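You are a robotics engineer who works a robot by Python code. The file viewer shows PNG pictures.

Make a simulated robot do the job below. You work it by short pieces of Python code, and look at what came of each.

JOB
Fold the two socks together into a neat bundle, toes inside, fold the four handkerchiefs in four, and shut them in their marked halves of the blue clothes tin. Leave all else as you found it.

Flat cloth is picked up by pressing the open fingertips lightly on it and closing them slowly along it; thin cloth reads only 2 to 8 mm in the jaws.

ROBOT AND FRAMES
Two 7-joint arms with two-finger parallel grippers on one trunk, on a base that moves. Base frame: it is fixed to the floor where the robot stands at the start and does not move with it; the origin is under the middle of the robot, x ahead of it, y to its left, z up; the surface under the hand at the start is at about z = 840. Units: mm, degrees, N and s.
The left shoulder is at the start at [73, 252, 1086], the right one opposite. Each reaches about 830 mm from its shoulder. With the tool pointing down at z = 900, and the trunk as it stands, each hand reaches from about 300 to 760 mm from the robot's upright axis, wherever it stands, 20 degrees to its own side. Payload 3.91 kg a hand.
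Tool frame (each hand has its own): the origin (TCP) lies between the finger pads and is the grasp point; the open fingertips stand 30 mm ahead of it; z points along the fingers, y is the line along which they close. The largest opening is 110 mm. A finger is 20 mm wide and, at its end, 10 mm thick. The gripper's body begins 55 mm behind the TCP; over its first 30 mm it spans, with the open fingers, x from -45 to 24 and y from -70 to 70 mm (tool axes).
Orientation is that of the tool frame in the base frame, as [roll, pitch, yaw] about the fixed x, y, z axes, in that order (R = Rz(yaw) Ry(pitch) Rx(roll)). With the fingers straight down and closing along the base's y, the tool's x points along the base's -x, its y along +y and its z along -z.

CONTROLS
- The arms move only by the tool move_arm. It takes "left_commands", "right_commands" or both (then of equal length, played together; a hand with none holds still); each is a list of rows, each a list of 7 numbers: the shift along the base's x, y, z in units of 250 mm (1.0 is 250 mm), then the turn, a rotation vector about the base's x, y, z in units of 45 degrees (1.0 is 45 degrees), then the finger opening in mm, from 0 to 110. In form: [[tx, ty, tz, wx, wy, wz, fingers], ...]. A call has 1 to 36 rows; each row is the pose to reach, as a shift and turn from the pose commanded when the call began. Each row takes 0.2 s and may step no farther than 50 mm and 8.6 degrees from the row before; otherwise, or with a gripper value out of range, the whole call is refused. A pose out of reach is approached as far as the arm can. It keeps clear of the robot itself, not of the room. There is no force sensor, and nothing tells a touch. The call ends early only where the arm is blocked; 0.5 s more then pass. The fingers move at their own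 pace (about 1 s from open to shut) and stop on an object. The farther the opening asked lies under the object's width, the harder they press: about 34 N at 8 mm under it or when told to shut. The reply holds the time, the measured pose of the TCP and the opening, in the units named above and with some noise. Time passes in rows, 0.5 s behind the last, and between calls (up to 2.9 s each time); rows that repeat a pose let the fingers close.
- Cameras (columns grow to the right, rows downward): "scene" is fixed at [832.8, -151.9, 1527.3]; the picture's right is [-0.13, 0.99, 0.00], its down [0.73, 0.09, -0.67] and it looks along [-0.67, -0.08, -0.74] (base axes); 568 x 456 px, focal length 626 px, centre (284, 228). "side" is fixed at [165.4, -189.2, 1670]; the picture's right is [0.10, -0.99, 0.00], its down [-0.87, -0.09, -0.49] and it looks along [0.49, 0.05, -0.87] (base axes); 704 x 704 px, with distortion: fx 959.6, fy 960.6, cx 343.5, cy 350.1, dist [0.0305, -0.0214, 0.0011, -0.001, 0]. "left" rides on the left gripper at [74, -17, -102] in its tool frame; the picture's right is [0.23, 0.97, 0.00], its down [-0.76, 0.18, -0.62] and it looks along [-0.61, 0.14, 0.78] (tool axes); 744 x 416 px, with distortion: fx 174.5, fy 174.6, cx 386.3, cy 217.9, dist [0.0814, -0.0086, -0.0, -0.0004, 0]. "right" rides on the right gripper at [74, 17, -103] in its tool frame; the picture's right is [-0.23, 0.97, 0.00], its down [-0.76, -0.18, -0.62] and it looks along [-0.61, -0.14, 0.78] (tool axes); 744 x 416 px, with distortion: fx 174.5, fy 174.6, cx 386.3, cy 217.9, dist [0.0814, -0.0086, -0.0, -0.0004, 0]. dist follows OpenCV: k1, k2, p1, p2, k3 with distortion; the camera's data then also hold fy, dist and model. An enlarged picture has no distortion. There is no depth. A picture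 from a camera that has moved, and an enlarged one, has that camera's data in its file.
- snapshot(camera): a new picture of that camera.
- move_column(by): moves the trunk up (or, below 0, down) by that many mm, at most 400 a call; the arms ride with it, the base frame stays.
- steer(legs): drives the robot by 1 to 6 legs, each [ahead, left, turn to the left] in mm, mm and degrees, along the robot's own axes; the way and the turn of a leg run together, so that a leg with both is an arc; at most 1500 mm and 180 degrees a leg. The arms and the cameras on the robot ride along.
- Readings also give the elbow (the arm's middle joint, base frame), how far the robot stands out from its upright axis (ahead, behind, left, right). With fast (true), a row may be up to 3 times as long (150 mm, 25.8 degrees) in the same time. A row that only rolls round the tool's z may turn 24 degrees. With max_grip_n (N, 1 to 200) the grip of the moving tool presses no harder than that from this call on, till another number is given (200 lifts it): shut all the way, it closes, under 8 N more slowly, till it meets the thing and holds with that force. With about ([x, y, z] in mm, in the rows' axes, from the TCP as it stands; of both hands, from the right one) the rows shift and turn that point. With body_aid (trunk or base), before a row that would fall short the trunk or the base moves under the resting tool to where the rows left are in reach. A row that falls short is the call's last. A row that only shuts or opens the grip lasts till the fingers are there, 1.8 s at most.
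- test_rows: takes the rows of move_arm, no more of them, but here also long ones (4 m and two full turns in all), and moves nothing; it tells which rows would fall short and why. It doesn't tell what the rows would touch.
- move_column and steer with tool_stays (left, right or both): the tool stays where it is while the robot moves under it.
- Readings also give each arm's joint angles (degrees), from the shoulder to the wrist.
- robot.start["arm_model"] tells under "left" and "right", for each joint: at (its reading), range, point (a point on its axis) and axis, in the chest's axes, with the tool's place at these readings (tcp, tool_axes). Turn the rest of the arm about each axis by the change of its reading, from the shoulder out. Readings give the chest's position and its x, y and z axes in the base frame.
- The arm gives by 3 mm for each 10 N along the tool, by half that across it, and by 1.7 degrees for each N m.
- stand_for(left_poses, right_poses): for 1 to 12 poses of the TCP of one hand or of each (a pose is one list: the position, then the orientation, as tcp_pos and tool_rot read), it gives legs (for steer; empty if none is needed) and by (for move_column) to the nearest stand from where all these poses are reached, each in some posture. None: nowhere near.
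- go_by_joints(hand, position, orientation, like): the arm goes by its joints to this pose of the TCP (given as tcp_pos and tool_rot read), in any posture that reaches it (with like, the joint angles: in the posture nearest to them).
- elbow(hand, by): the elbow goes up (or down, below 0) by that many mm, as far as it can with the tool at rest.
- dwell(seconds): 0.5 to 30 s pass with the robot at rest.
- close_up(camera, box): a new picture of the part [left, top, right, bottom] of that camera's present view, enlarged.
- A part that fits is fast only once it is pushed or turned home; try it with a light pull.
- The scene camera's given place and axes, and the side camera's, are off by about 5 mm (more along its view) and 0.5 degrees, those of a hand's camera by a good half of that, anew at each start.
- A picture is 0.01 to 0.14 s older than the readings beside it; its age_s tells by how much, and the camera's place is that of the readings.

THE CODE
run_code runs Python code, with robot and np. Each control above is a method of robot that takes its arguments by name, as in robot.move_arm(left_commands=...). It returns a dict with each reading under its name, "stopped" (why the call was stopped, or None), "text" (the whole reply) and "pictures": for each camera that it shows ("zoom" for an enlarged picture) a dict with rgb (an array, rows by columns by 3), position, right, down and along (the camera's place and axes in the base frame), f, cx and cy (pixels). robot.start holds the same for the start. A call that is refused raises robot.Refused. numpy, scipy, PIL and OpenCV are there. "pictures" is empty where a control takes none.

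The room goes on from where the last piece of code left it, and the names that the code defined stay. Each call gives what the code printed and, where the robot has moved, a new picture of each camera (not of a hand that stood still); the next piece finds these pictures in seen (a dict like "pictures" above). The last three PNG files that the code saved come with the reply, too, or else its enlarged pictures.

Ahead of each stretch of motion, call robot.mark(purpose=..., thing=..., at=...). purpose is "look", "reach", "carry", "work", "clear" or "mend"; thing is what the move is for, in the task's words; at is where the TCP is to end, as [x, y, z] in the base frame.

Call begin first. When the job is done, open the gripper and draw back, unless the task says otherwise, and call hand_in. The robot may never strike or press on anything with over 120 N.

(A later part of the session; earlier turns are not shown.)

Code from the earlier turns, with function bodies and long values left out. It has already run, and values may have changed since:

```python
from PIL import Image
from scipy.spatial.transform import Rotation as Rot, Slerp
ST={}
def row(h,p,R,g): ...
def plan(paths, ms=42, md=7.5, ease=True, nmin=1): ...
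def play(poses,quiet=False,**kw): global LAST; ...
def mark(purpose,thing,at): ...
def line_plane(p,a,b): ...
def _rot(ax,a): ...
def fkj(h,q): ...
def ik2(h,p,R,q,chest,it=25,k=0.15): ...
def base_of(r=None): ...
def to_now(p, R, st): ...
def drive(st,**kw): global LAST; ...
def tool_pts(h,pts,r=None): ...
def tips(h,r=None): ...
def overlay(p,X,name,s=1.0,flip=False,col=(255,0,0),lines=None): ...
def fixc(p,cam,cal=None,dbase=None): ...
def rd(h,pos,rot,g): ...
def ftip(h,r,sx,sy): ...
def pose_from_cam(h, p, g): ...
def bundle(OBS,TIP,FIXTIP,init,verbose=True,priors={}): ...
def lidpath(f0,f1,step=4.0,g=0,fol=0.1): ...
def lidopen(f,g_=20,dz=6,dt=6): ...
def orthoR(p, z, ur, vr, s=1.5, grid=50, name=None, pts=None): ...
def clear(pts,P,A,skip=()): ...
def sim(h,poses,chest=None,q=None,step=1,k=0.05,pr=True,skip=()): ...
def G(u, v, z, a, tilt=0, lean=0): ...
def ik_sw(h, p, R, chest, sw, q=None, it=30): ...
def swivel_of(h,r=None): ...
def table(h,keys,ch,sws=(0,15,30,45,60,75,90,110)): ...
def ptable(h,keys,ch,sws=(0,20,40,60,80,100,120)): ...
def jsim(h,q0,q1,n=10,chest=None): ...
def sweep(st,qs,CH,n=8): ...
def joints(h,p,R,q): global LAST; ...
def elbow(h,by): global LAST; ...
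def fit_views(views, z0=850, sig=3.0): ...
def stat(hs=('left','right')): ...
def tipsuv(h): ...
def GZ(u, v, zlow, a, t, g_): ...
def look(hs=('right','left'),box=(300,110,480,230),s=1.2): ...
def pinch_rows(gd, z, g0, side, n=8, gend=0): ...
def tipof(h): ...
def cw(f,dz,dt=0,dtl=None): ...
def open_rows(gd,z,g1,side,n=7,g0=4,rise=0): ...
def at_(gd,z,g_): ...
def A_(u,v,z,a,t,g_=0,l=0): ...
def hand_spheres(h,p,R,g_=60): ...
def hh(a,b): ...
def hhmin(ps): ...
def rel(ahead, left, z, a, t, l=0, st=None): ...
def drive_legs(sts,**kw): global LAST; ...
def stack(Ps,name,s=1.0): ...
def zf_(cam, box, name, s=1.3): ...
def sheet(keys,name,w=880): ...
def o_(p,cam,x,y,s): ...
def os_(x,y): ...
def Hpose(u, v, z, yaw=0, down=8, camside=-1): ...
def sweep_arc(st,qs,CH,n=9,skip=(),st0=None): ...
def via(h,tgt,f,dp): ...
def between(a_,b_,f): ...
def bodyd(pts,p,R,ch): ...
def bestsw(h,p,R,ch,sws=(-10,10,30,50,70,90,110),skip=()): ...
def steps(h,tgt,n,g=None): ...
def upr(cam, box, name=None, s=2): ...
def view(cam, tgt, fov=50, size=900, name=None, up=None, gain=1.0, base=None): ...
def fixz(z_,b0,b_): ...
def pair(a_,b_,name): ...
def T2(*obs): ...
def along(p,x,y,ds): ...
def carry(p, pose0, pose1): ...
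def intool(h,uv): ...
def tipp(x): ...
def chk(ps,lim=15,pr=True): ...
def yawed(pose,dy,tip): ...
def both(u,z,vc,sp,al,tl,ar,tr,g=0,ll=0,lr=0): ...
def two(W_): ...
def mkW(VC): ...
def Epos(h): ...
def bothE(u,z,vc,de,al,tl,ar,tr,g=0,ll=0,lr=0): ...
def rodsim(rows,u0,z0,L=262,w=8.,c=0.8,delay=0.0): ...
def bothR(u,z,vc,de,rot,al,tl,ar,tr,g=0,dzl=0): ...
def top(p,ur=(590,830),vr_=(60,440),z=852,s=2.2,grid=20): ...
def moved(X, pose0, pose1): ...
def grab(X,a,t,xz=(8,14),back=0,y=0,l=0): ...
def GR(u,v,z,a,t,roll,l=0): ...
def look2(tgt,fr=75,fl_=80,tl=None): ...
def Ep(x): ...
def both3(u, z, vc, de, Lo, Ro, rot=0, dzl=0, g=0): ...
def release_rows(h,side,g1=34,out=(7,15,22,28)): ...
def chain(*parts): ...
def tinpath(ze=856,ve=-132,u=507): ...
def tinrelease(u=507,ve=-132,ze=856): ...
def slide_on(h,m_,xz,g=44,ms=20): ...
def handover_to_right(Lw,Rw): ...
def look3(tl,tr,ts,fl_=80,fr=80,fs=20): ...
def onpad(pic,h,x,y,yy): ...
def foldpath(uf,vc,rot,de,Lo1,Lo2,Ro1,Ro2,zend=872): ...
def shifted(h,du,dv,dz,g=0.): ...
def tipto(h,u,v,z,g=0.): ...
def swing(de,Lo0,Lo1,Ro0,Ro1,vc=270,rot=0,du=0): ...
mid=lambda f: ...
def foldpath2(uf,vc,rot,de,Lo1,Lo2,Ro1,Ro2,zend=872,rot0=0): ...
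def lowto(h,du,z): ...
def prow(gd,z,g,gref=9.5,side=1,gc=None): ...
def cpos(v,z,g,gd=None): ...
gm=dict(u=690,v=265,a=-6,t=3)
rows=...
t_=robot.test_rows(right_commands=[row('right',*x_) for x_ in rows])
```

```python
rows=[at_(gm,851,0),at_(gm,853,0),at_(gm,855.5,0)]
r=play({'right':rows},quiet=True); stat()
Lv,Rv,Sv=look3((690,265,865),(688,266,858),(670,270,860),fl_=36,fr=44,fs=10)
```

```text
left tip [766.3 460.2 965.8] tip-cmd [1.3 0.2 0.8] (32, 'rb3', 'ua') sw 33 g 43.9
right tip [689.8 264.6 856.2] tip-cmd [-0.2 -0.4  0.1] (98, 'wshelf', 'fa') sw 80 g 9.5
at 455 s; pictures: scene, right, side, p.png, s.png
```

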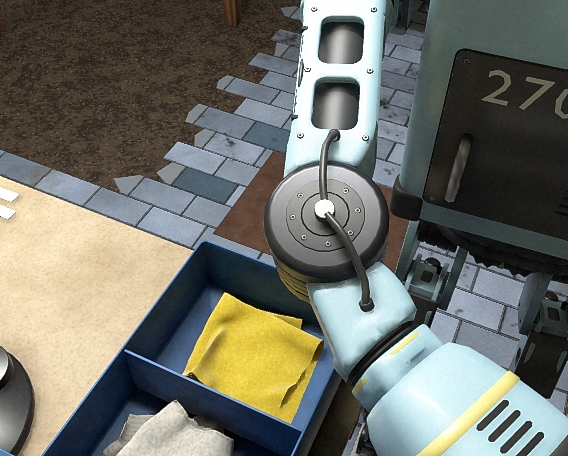

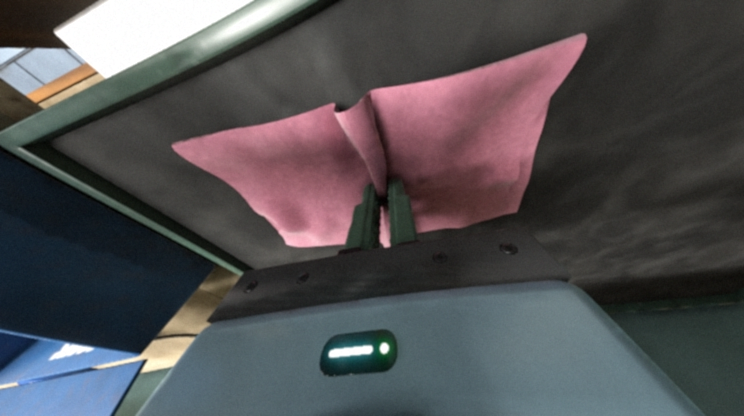

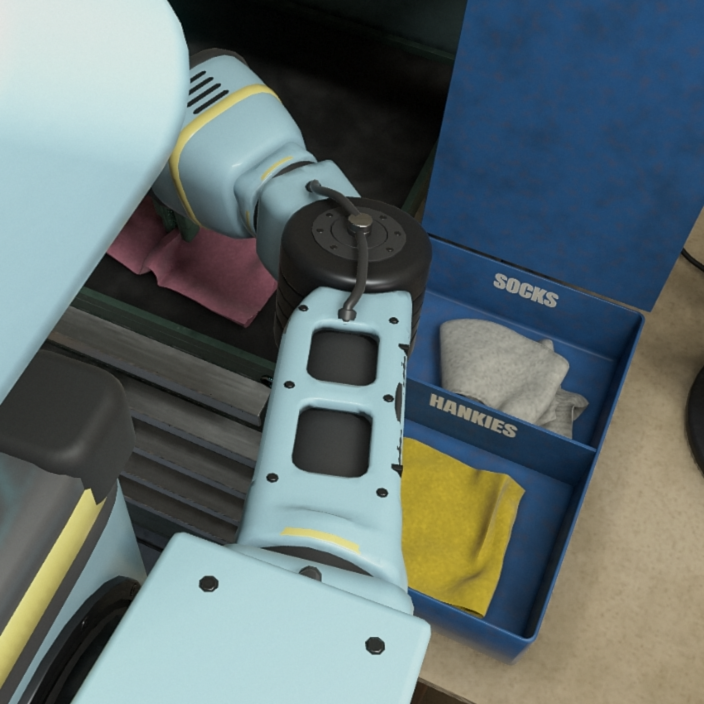

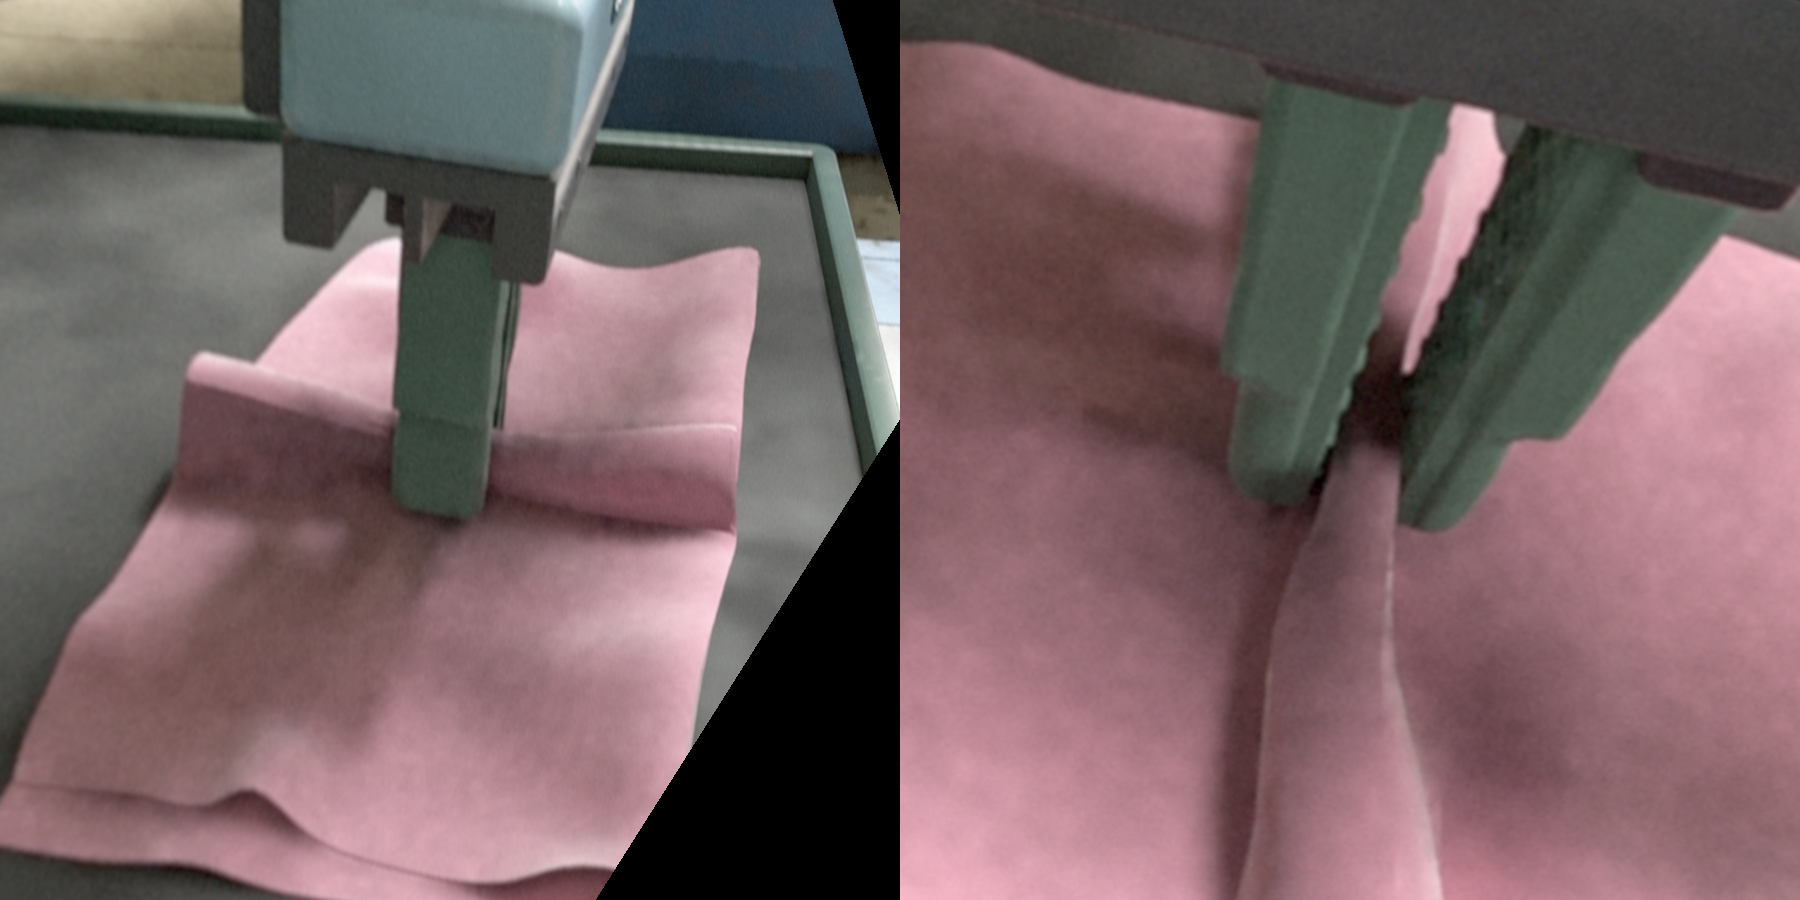

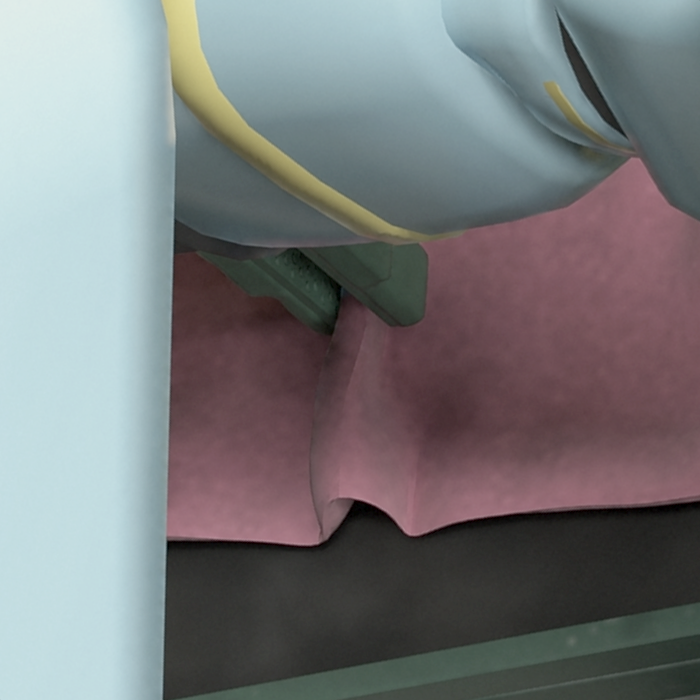

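```python
rows=[cpos(264,856,22),cpos(261,860,36),cpos(257,860,48),cpos(257,854,48),cpos(257,848.5,48),cpos(257,848.5,48)]+[cpos(257+3*f_,848.5,48+38*f_) for f_ in np.linspace(0,1,6)[1:]]+[cpos(260,848.5,86),cpos(260,856,86),cpos(265,863,72),cpos(268,864,62)]
mark('mend','pink handkerchief: stretch the middle flat',rows[-1][0])
t_=robot.test_rows(right_commands=[row('right',*x_) for x_ in rows]); print(t_['text'])
def three(ur=(570,810),vr=(100,440),z=853,s_=1.9):
    ps_=[robot.snapshot(camera=c_)['pictures'][c_] for c_ in ('left','side','right')]
    Image.fromarray(np.hstack([top(p_,ur,vr,z,s_) for p_ in ps_])).save('t.png'); return ps_
if 'every row' in t_['text']:
    r=play({'right':rows},quiet=True); stat()
    Lv,Rv,Sv=look3((692,274,865),(688,266,858),(670,270,860),fl_=50,fr=80,fs=12); _=three()
```

```text
every row is in reach
left tip [766.2 460.4 965.3] tip-cmd [1.2 0.4 0.3] (31, 'rpost', 'ua') sw 33 g 43.9
right tip [689.9 267.2 864.6] tip-cmd [-0.5 -0.8  0.1] (92, 'wshelf', 'fa') sw 79 g 62.2
at 458 s; pictures: scene, right, side, p.png, s.png, t.png
```

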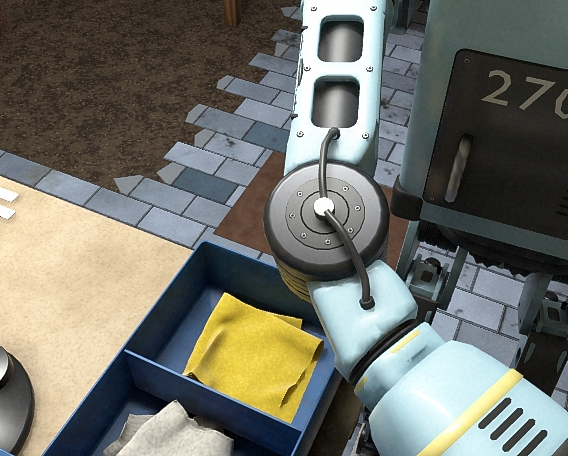

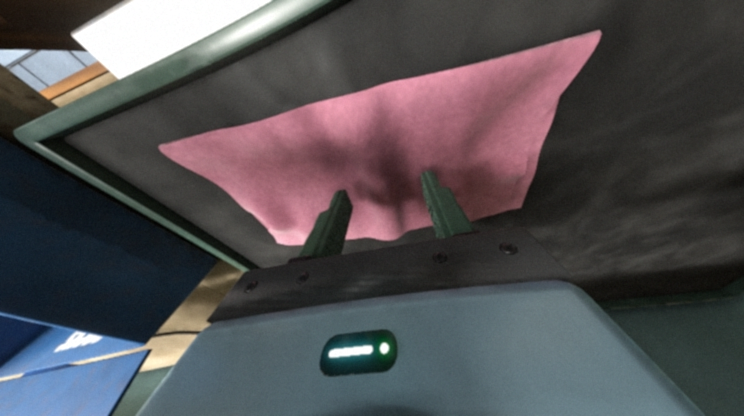

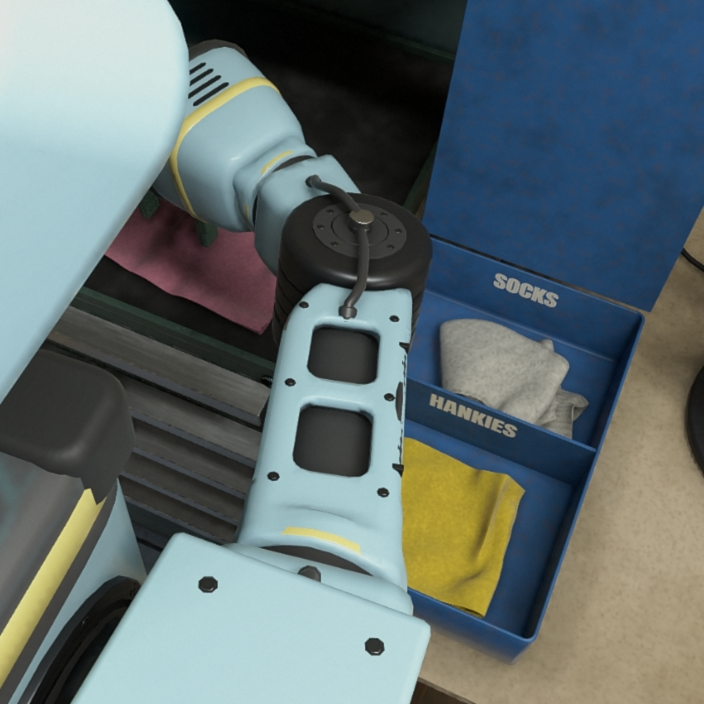

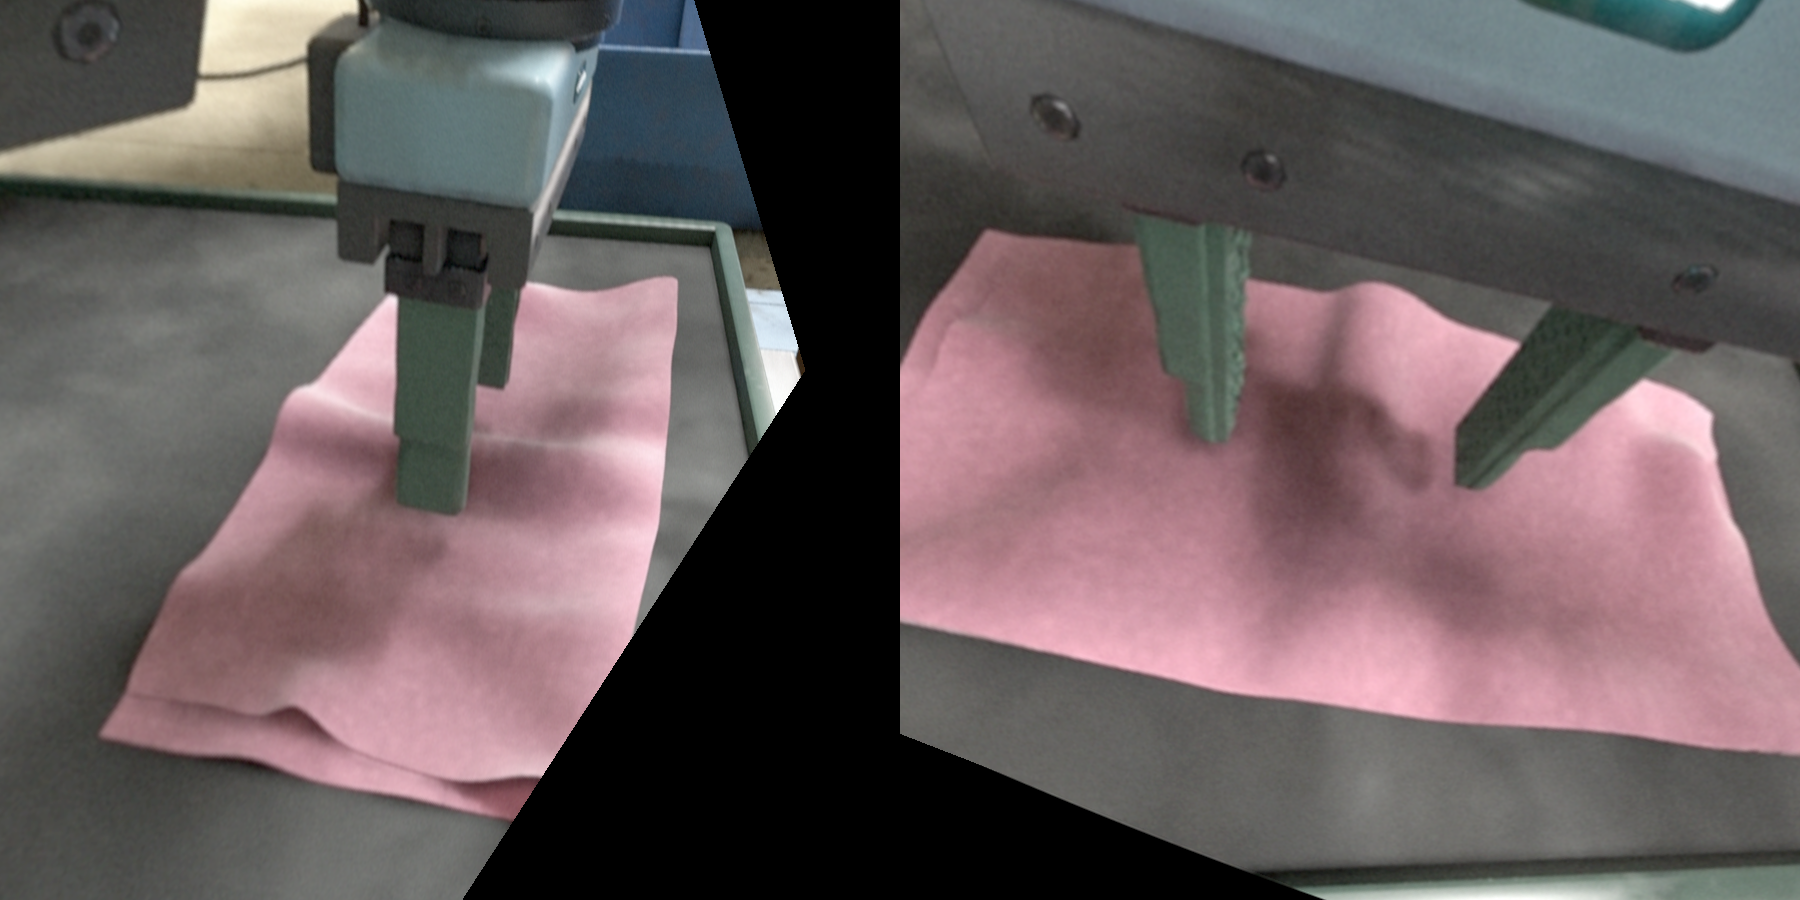

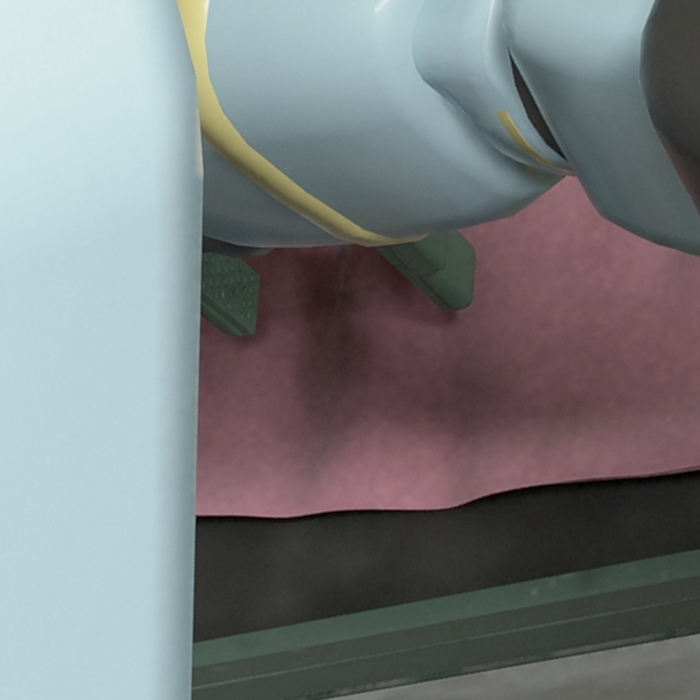

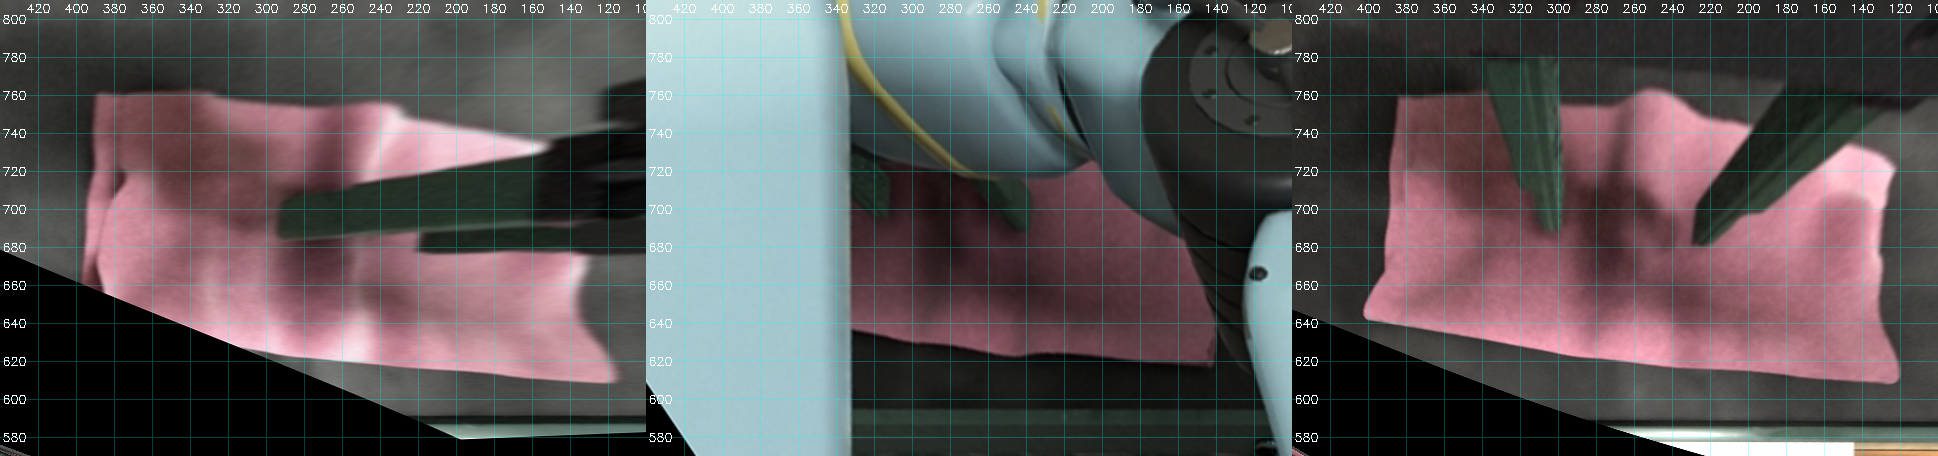

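```python
gm=dict(u=690,v=265,a=-6,t=3)
rows=[at_(gm,856,62),at_(gm,851,62),at_(gm,848.5,62),at_(gm,848.5,62)]+pinch_rows(gm,848.5,62,0,n=8)
mark('work','pink handkerchief: pinch the centre line',rows[-1][0])
r=play({'right':rows},quiet=True); stat()
Lv,Rv,Sv=look3((692,274,865),(688,266,858),(670,270,860),fl_=50,fr=80,fs=12); _=three()
```

```text
left tip [765.7 459.9 965.2] tip-cmd [ 0.7 -0.1  0.2] (32, 'rpost', 'ua') sw 33 g 43.9
right tip [689.7 265.4 851.3] tip-cmd [-0.3  0.4  2.3] (100, 'wshelf', 'fa') sw 80 g 9.4
at 463 s; pictures: scene, right, side, p.png, s.png, t.png
```

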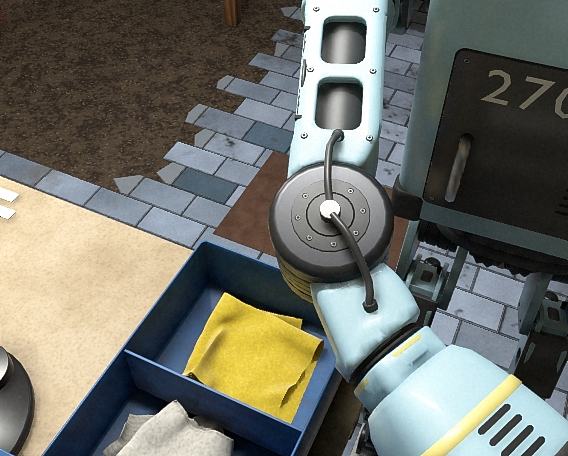

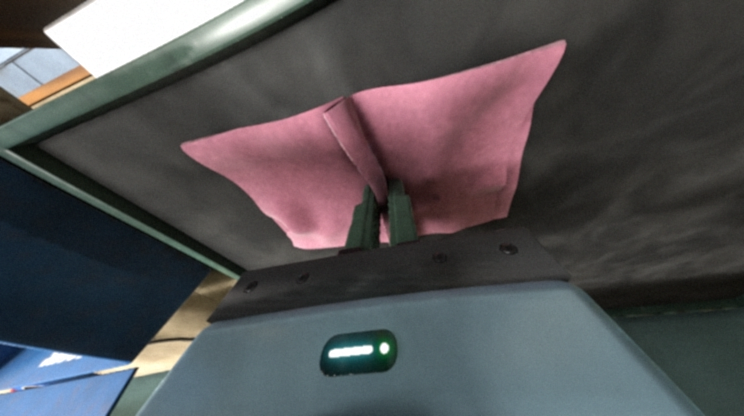

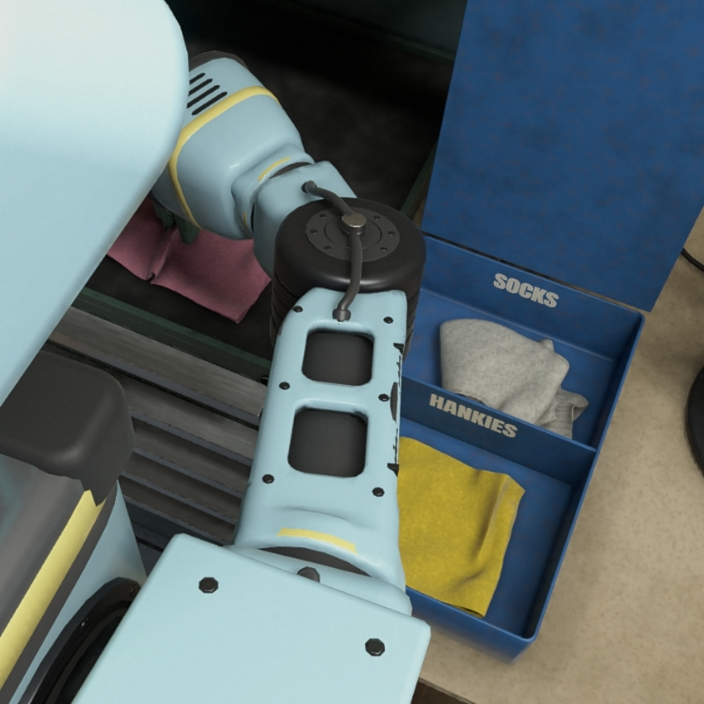

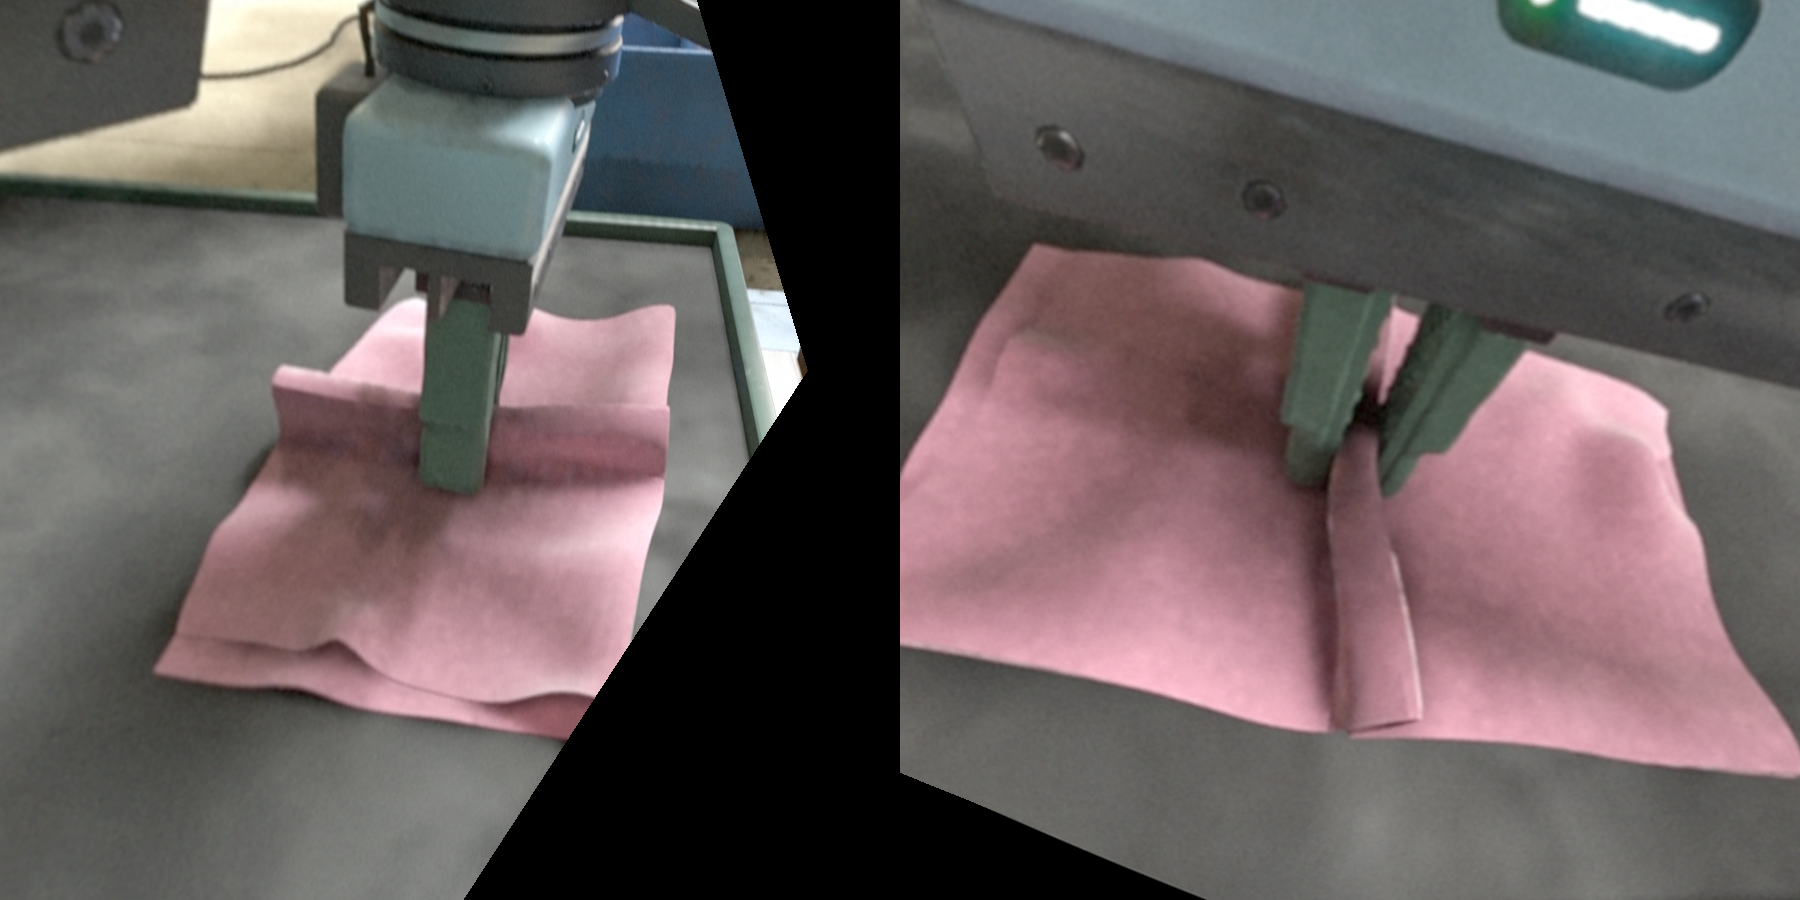

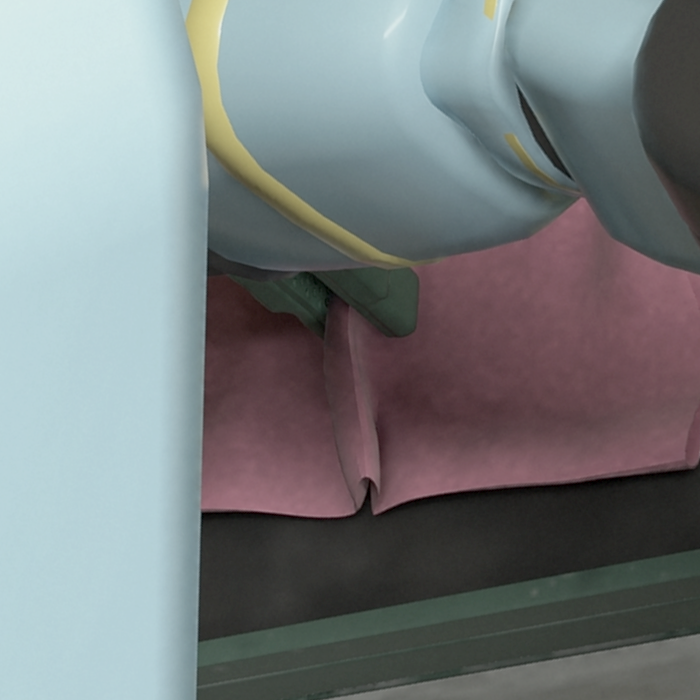

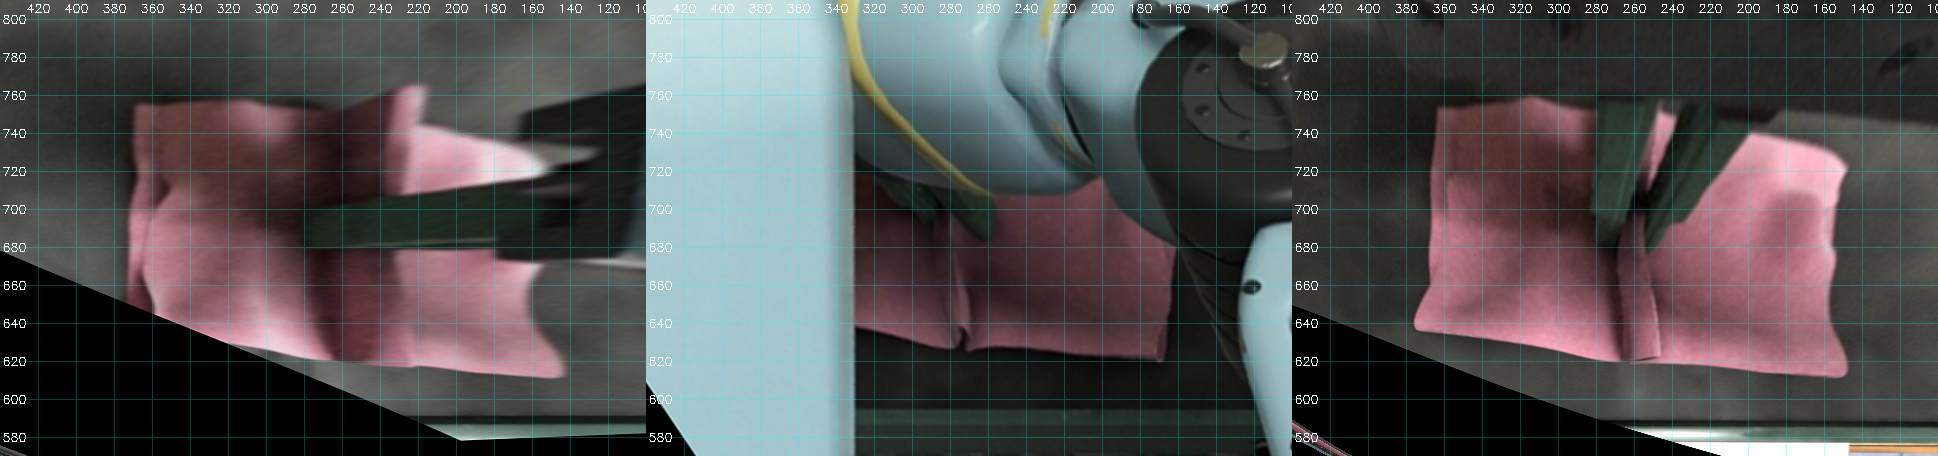

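```python
A_=view('right',(688,265,862),fov=30,size=800,gain=1.9); B_=view('right',(622,262,862),fov=34,size=800,gain=1.3); pair(A_,B_,'p.png')
C_=view('left',(750,258,865),fov=16,size=800,gain=1.4); D_=view('side',(640,266,862),fov=6,size=800,gain=1.8); pair(C_,D_,'s.png')
print(T2((B_,400,400),(D_,400,400)))
```

```text
(array([626.4, 261.8, 875.7]), [6.6, 6.6])
at 463 s; pictures: p.png, s.png
```

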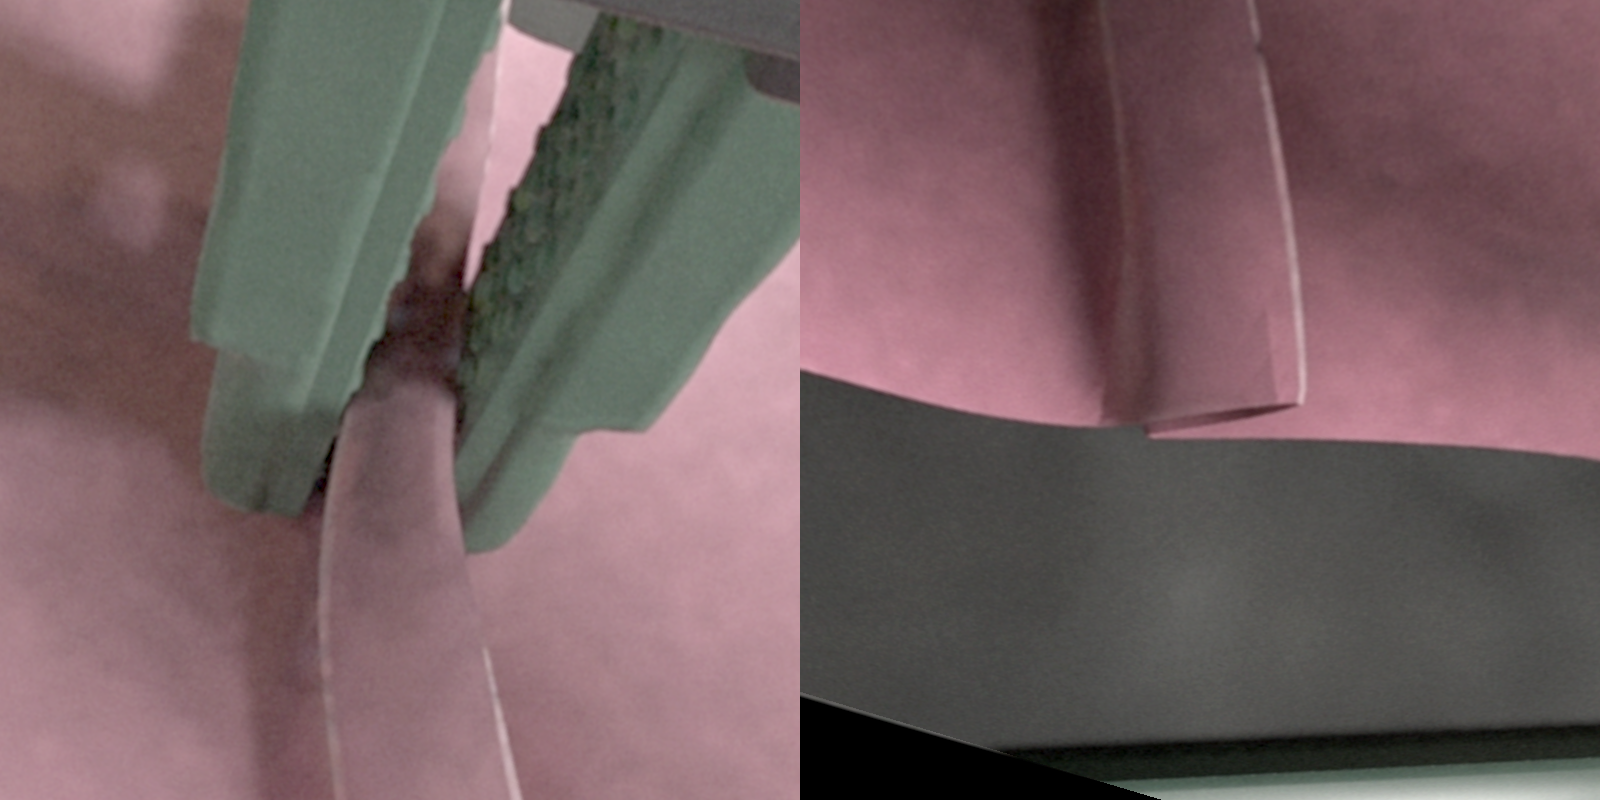

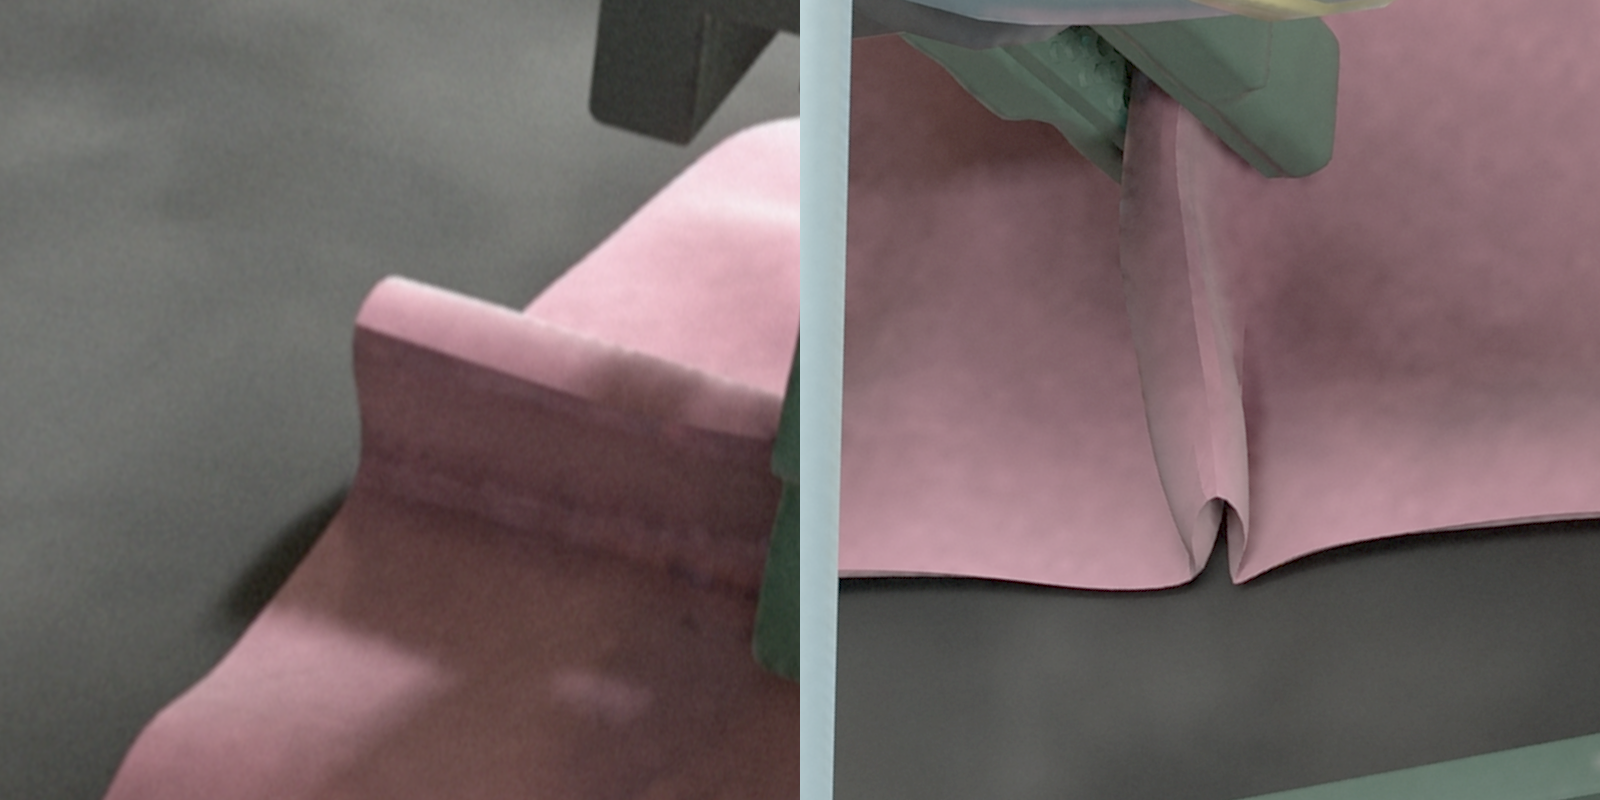

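```python
mark('carry','pink handkerchief: lift by its centre line (second fold)',at_(gm,895,0)[0])
r=play(plan({'right':[at_(gm,895,0)]},ms=10),quiet=True); stat()
Lv,Rv,Sv=look3((700,265,880),(688,266,880),(670,270,880),fl_=44,fr=90,fs=12)
```

```text
left tip [766.2 460.2 965.3] tip-cmd [1.2 0.2 0.3] (31, 'rpost', 'ua') sw 33 g 43.9
right tip [689.9 264.7 895.7] tip-cmd [-0.1 -0.3  0.2] (80, 'wshelf', 'fa') sw 80 g 9.4
at 465 s; pictures: scene, right, side, p.png, s.png
```

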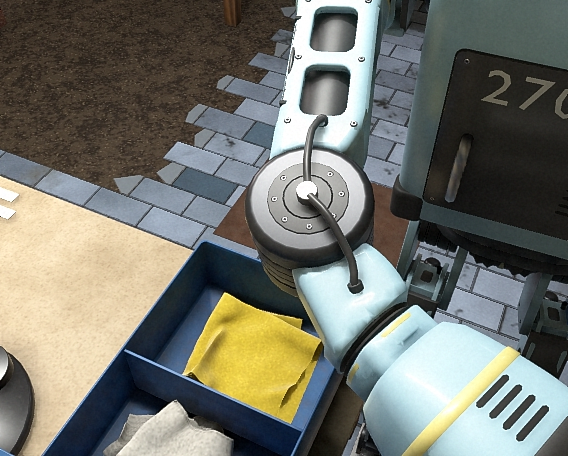

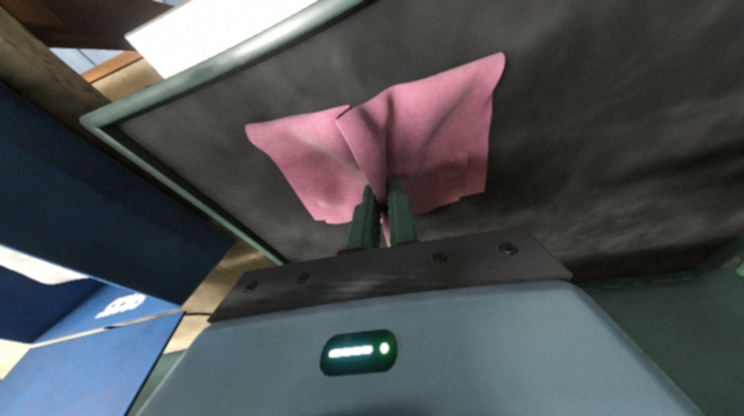

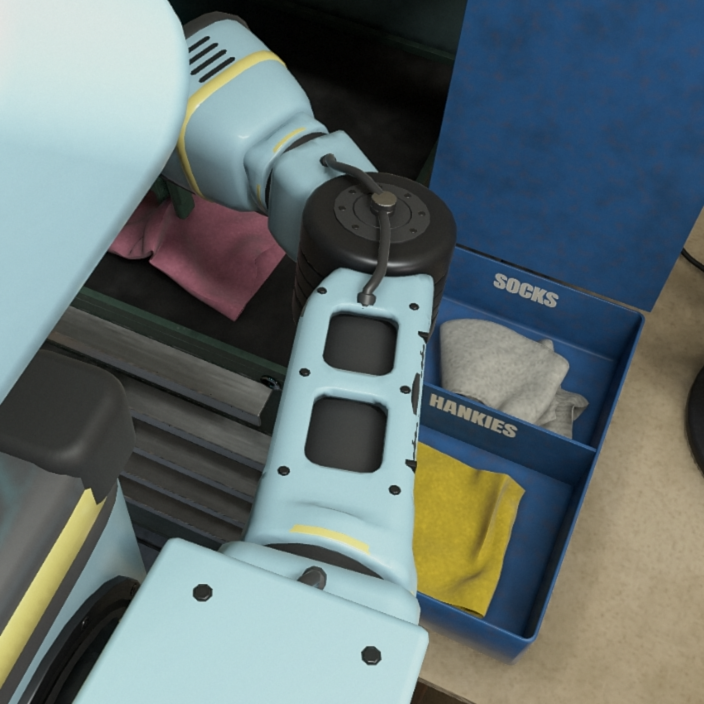

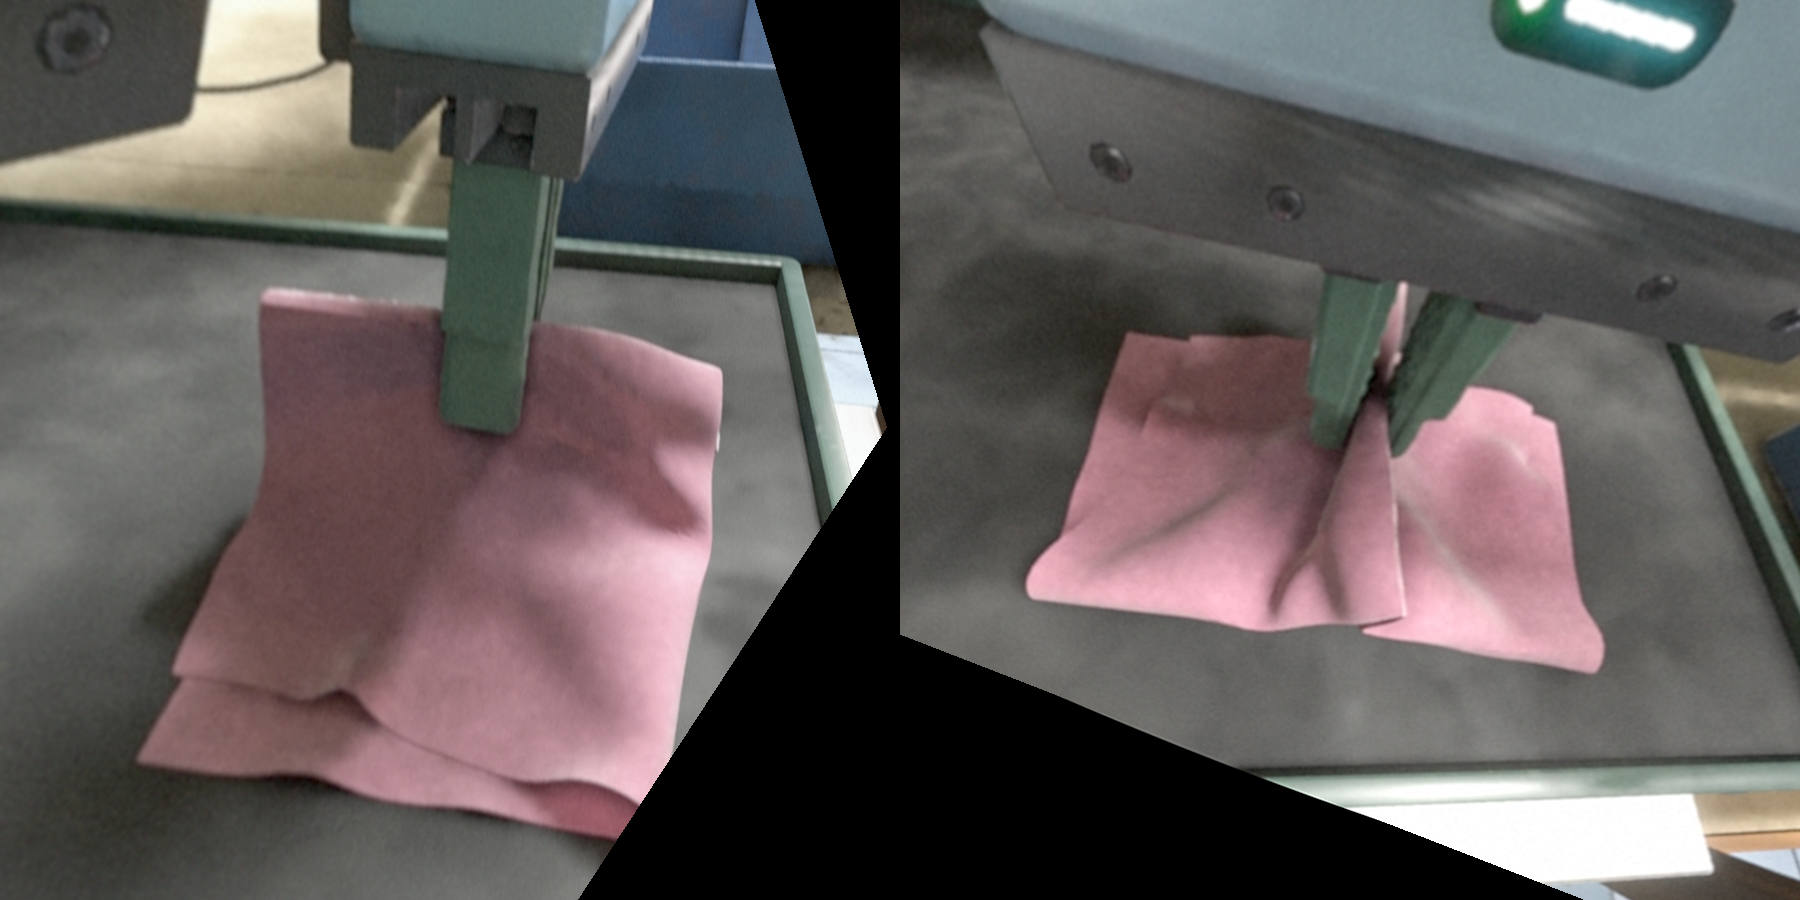

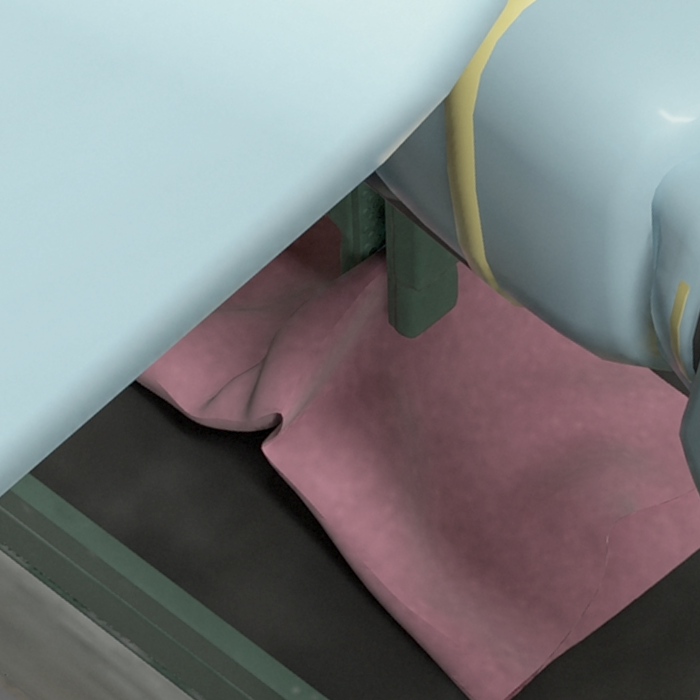

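```python
mark('mend','pink handkerchief: set it down again',at_(gm,854,0)[0])
r=play(plan({'right':[at_(gm,853,0)]},ms=10),quiet=True); stat()
Lv,Rv,Sv=look3((692,274,865),(688,266,858),(670,270,860),fl_=50,fr=90,fs=12); _=three()
```

```text
left tip [766.  460.1 965.4] tip-cmd [1.  0.1 0.4] (32, 'rb3', 'ua') sw 33 g 43.9
right tip [689.8 265.5 854.9] tip-cmd [-0.2  0.5  1.4] (99, 'wshelf', 'fa') sw 79 g 9.4
at 466 s; pictures: scene, right, side, p.png, s.png, t.png
```

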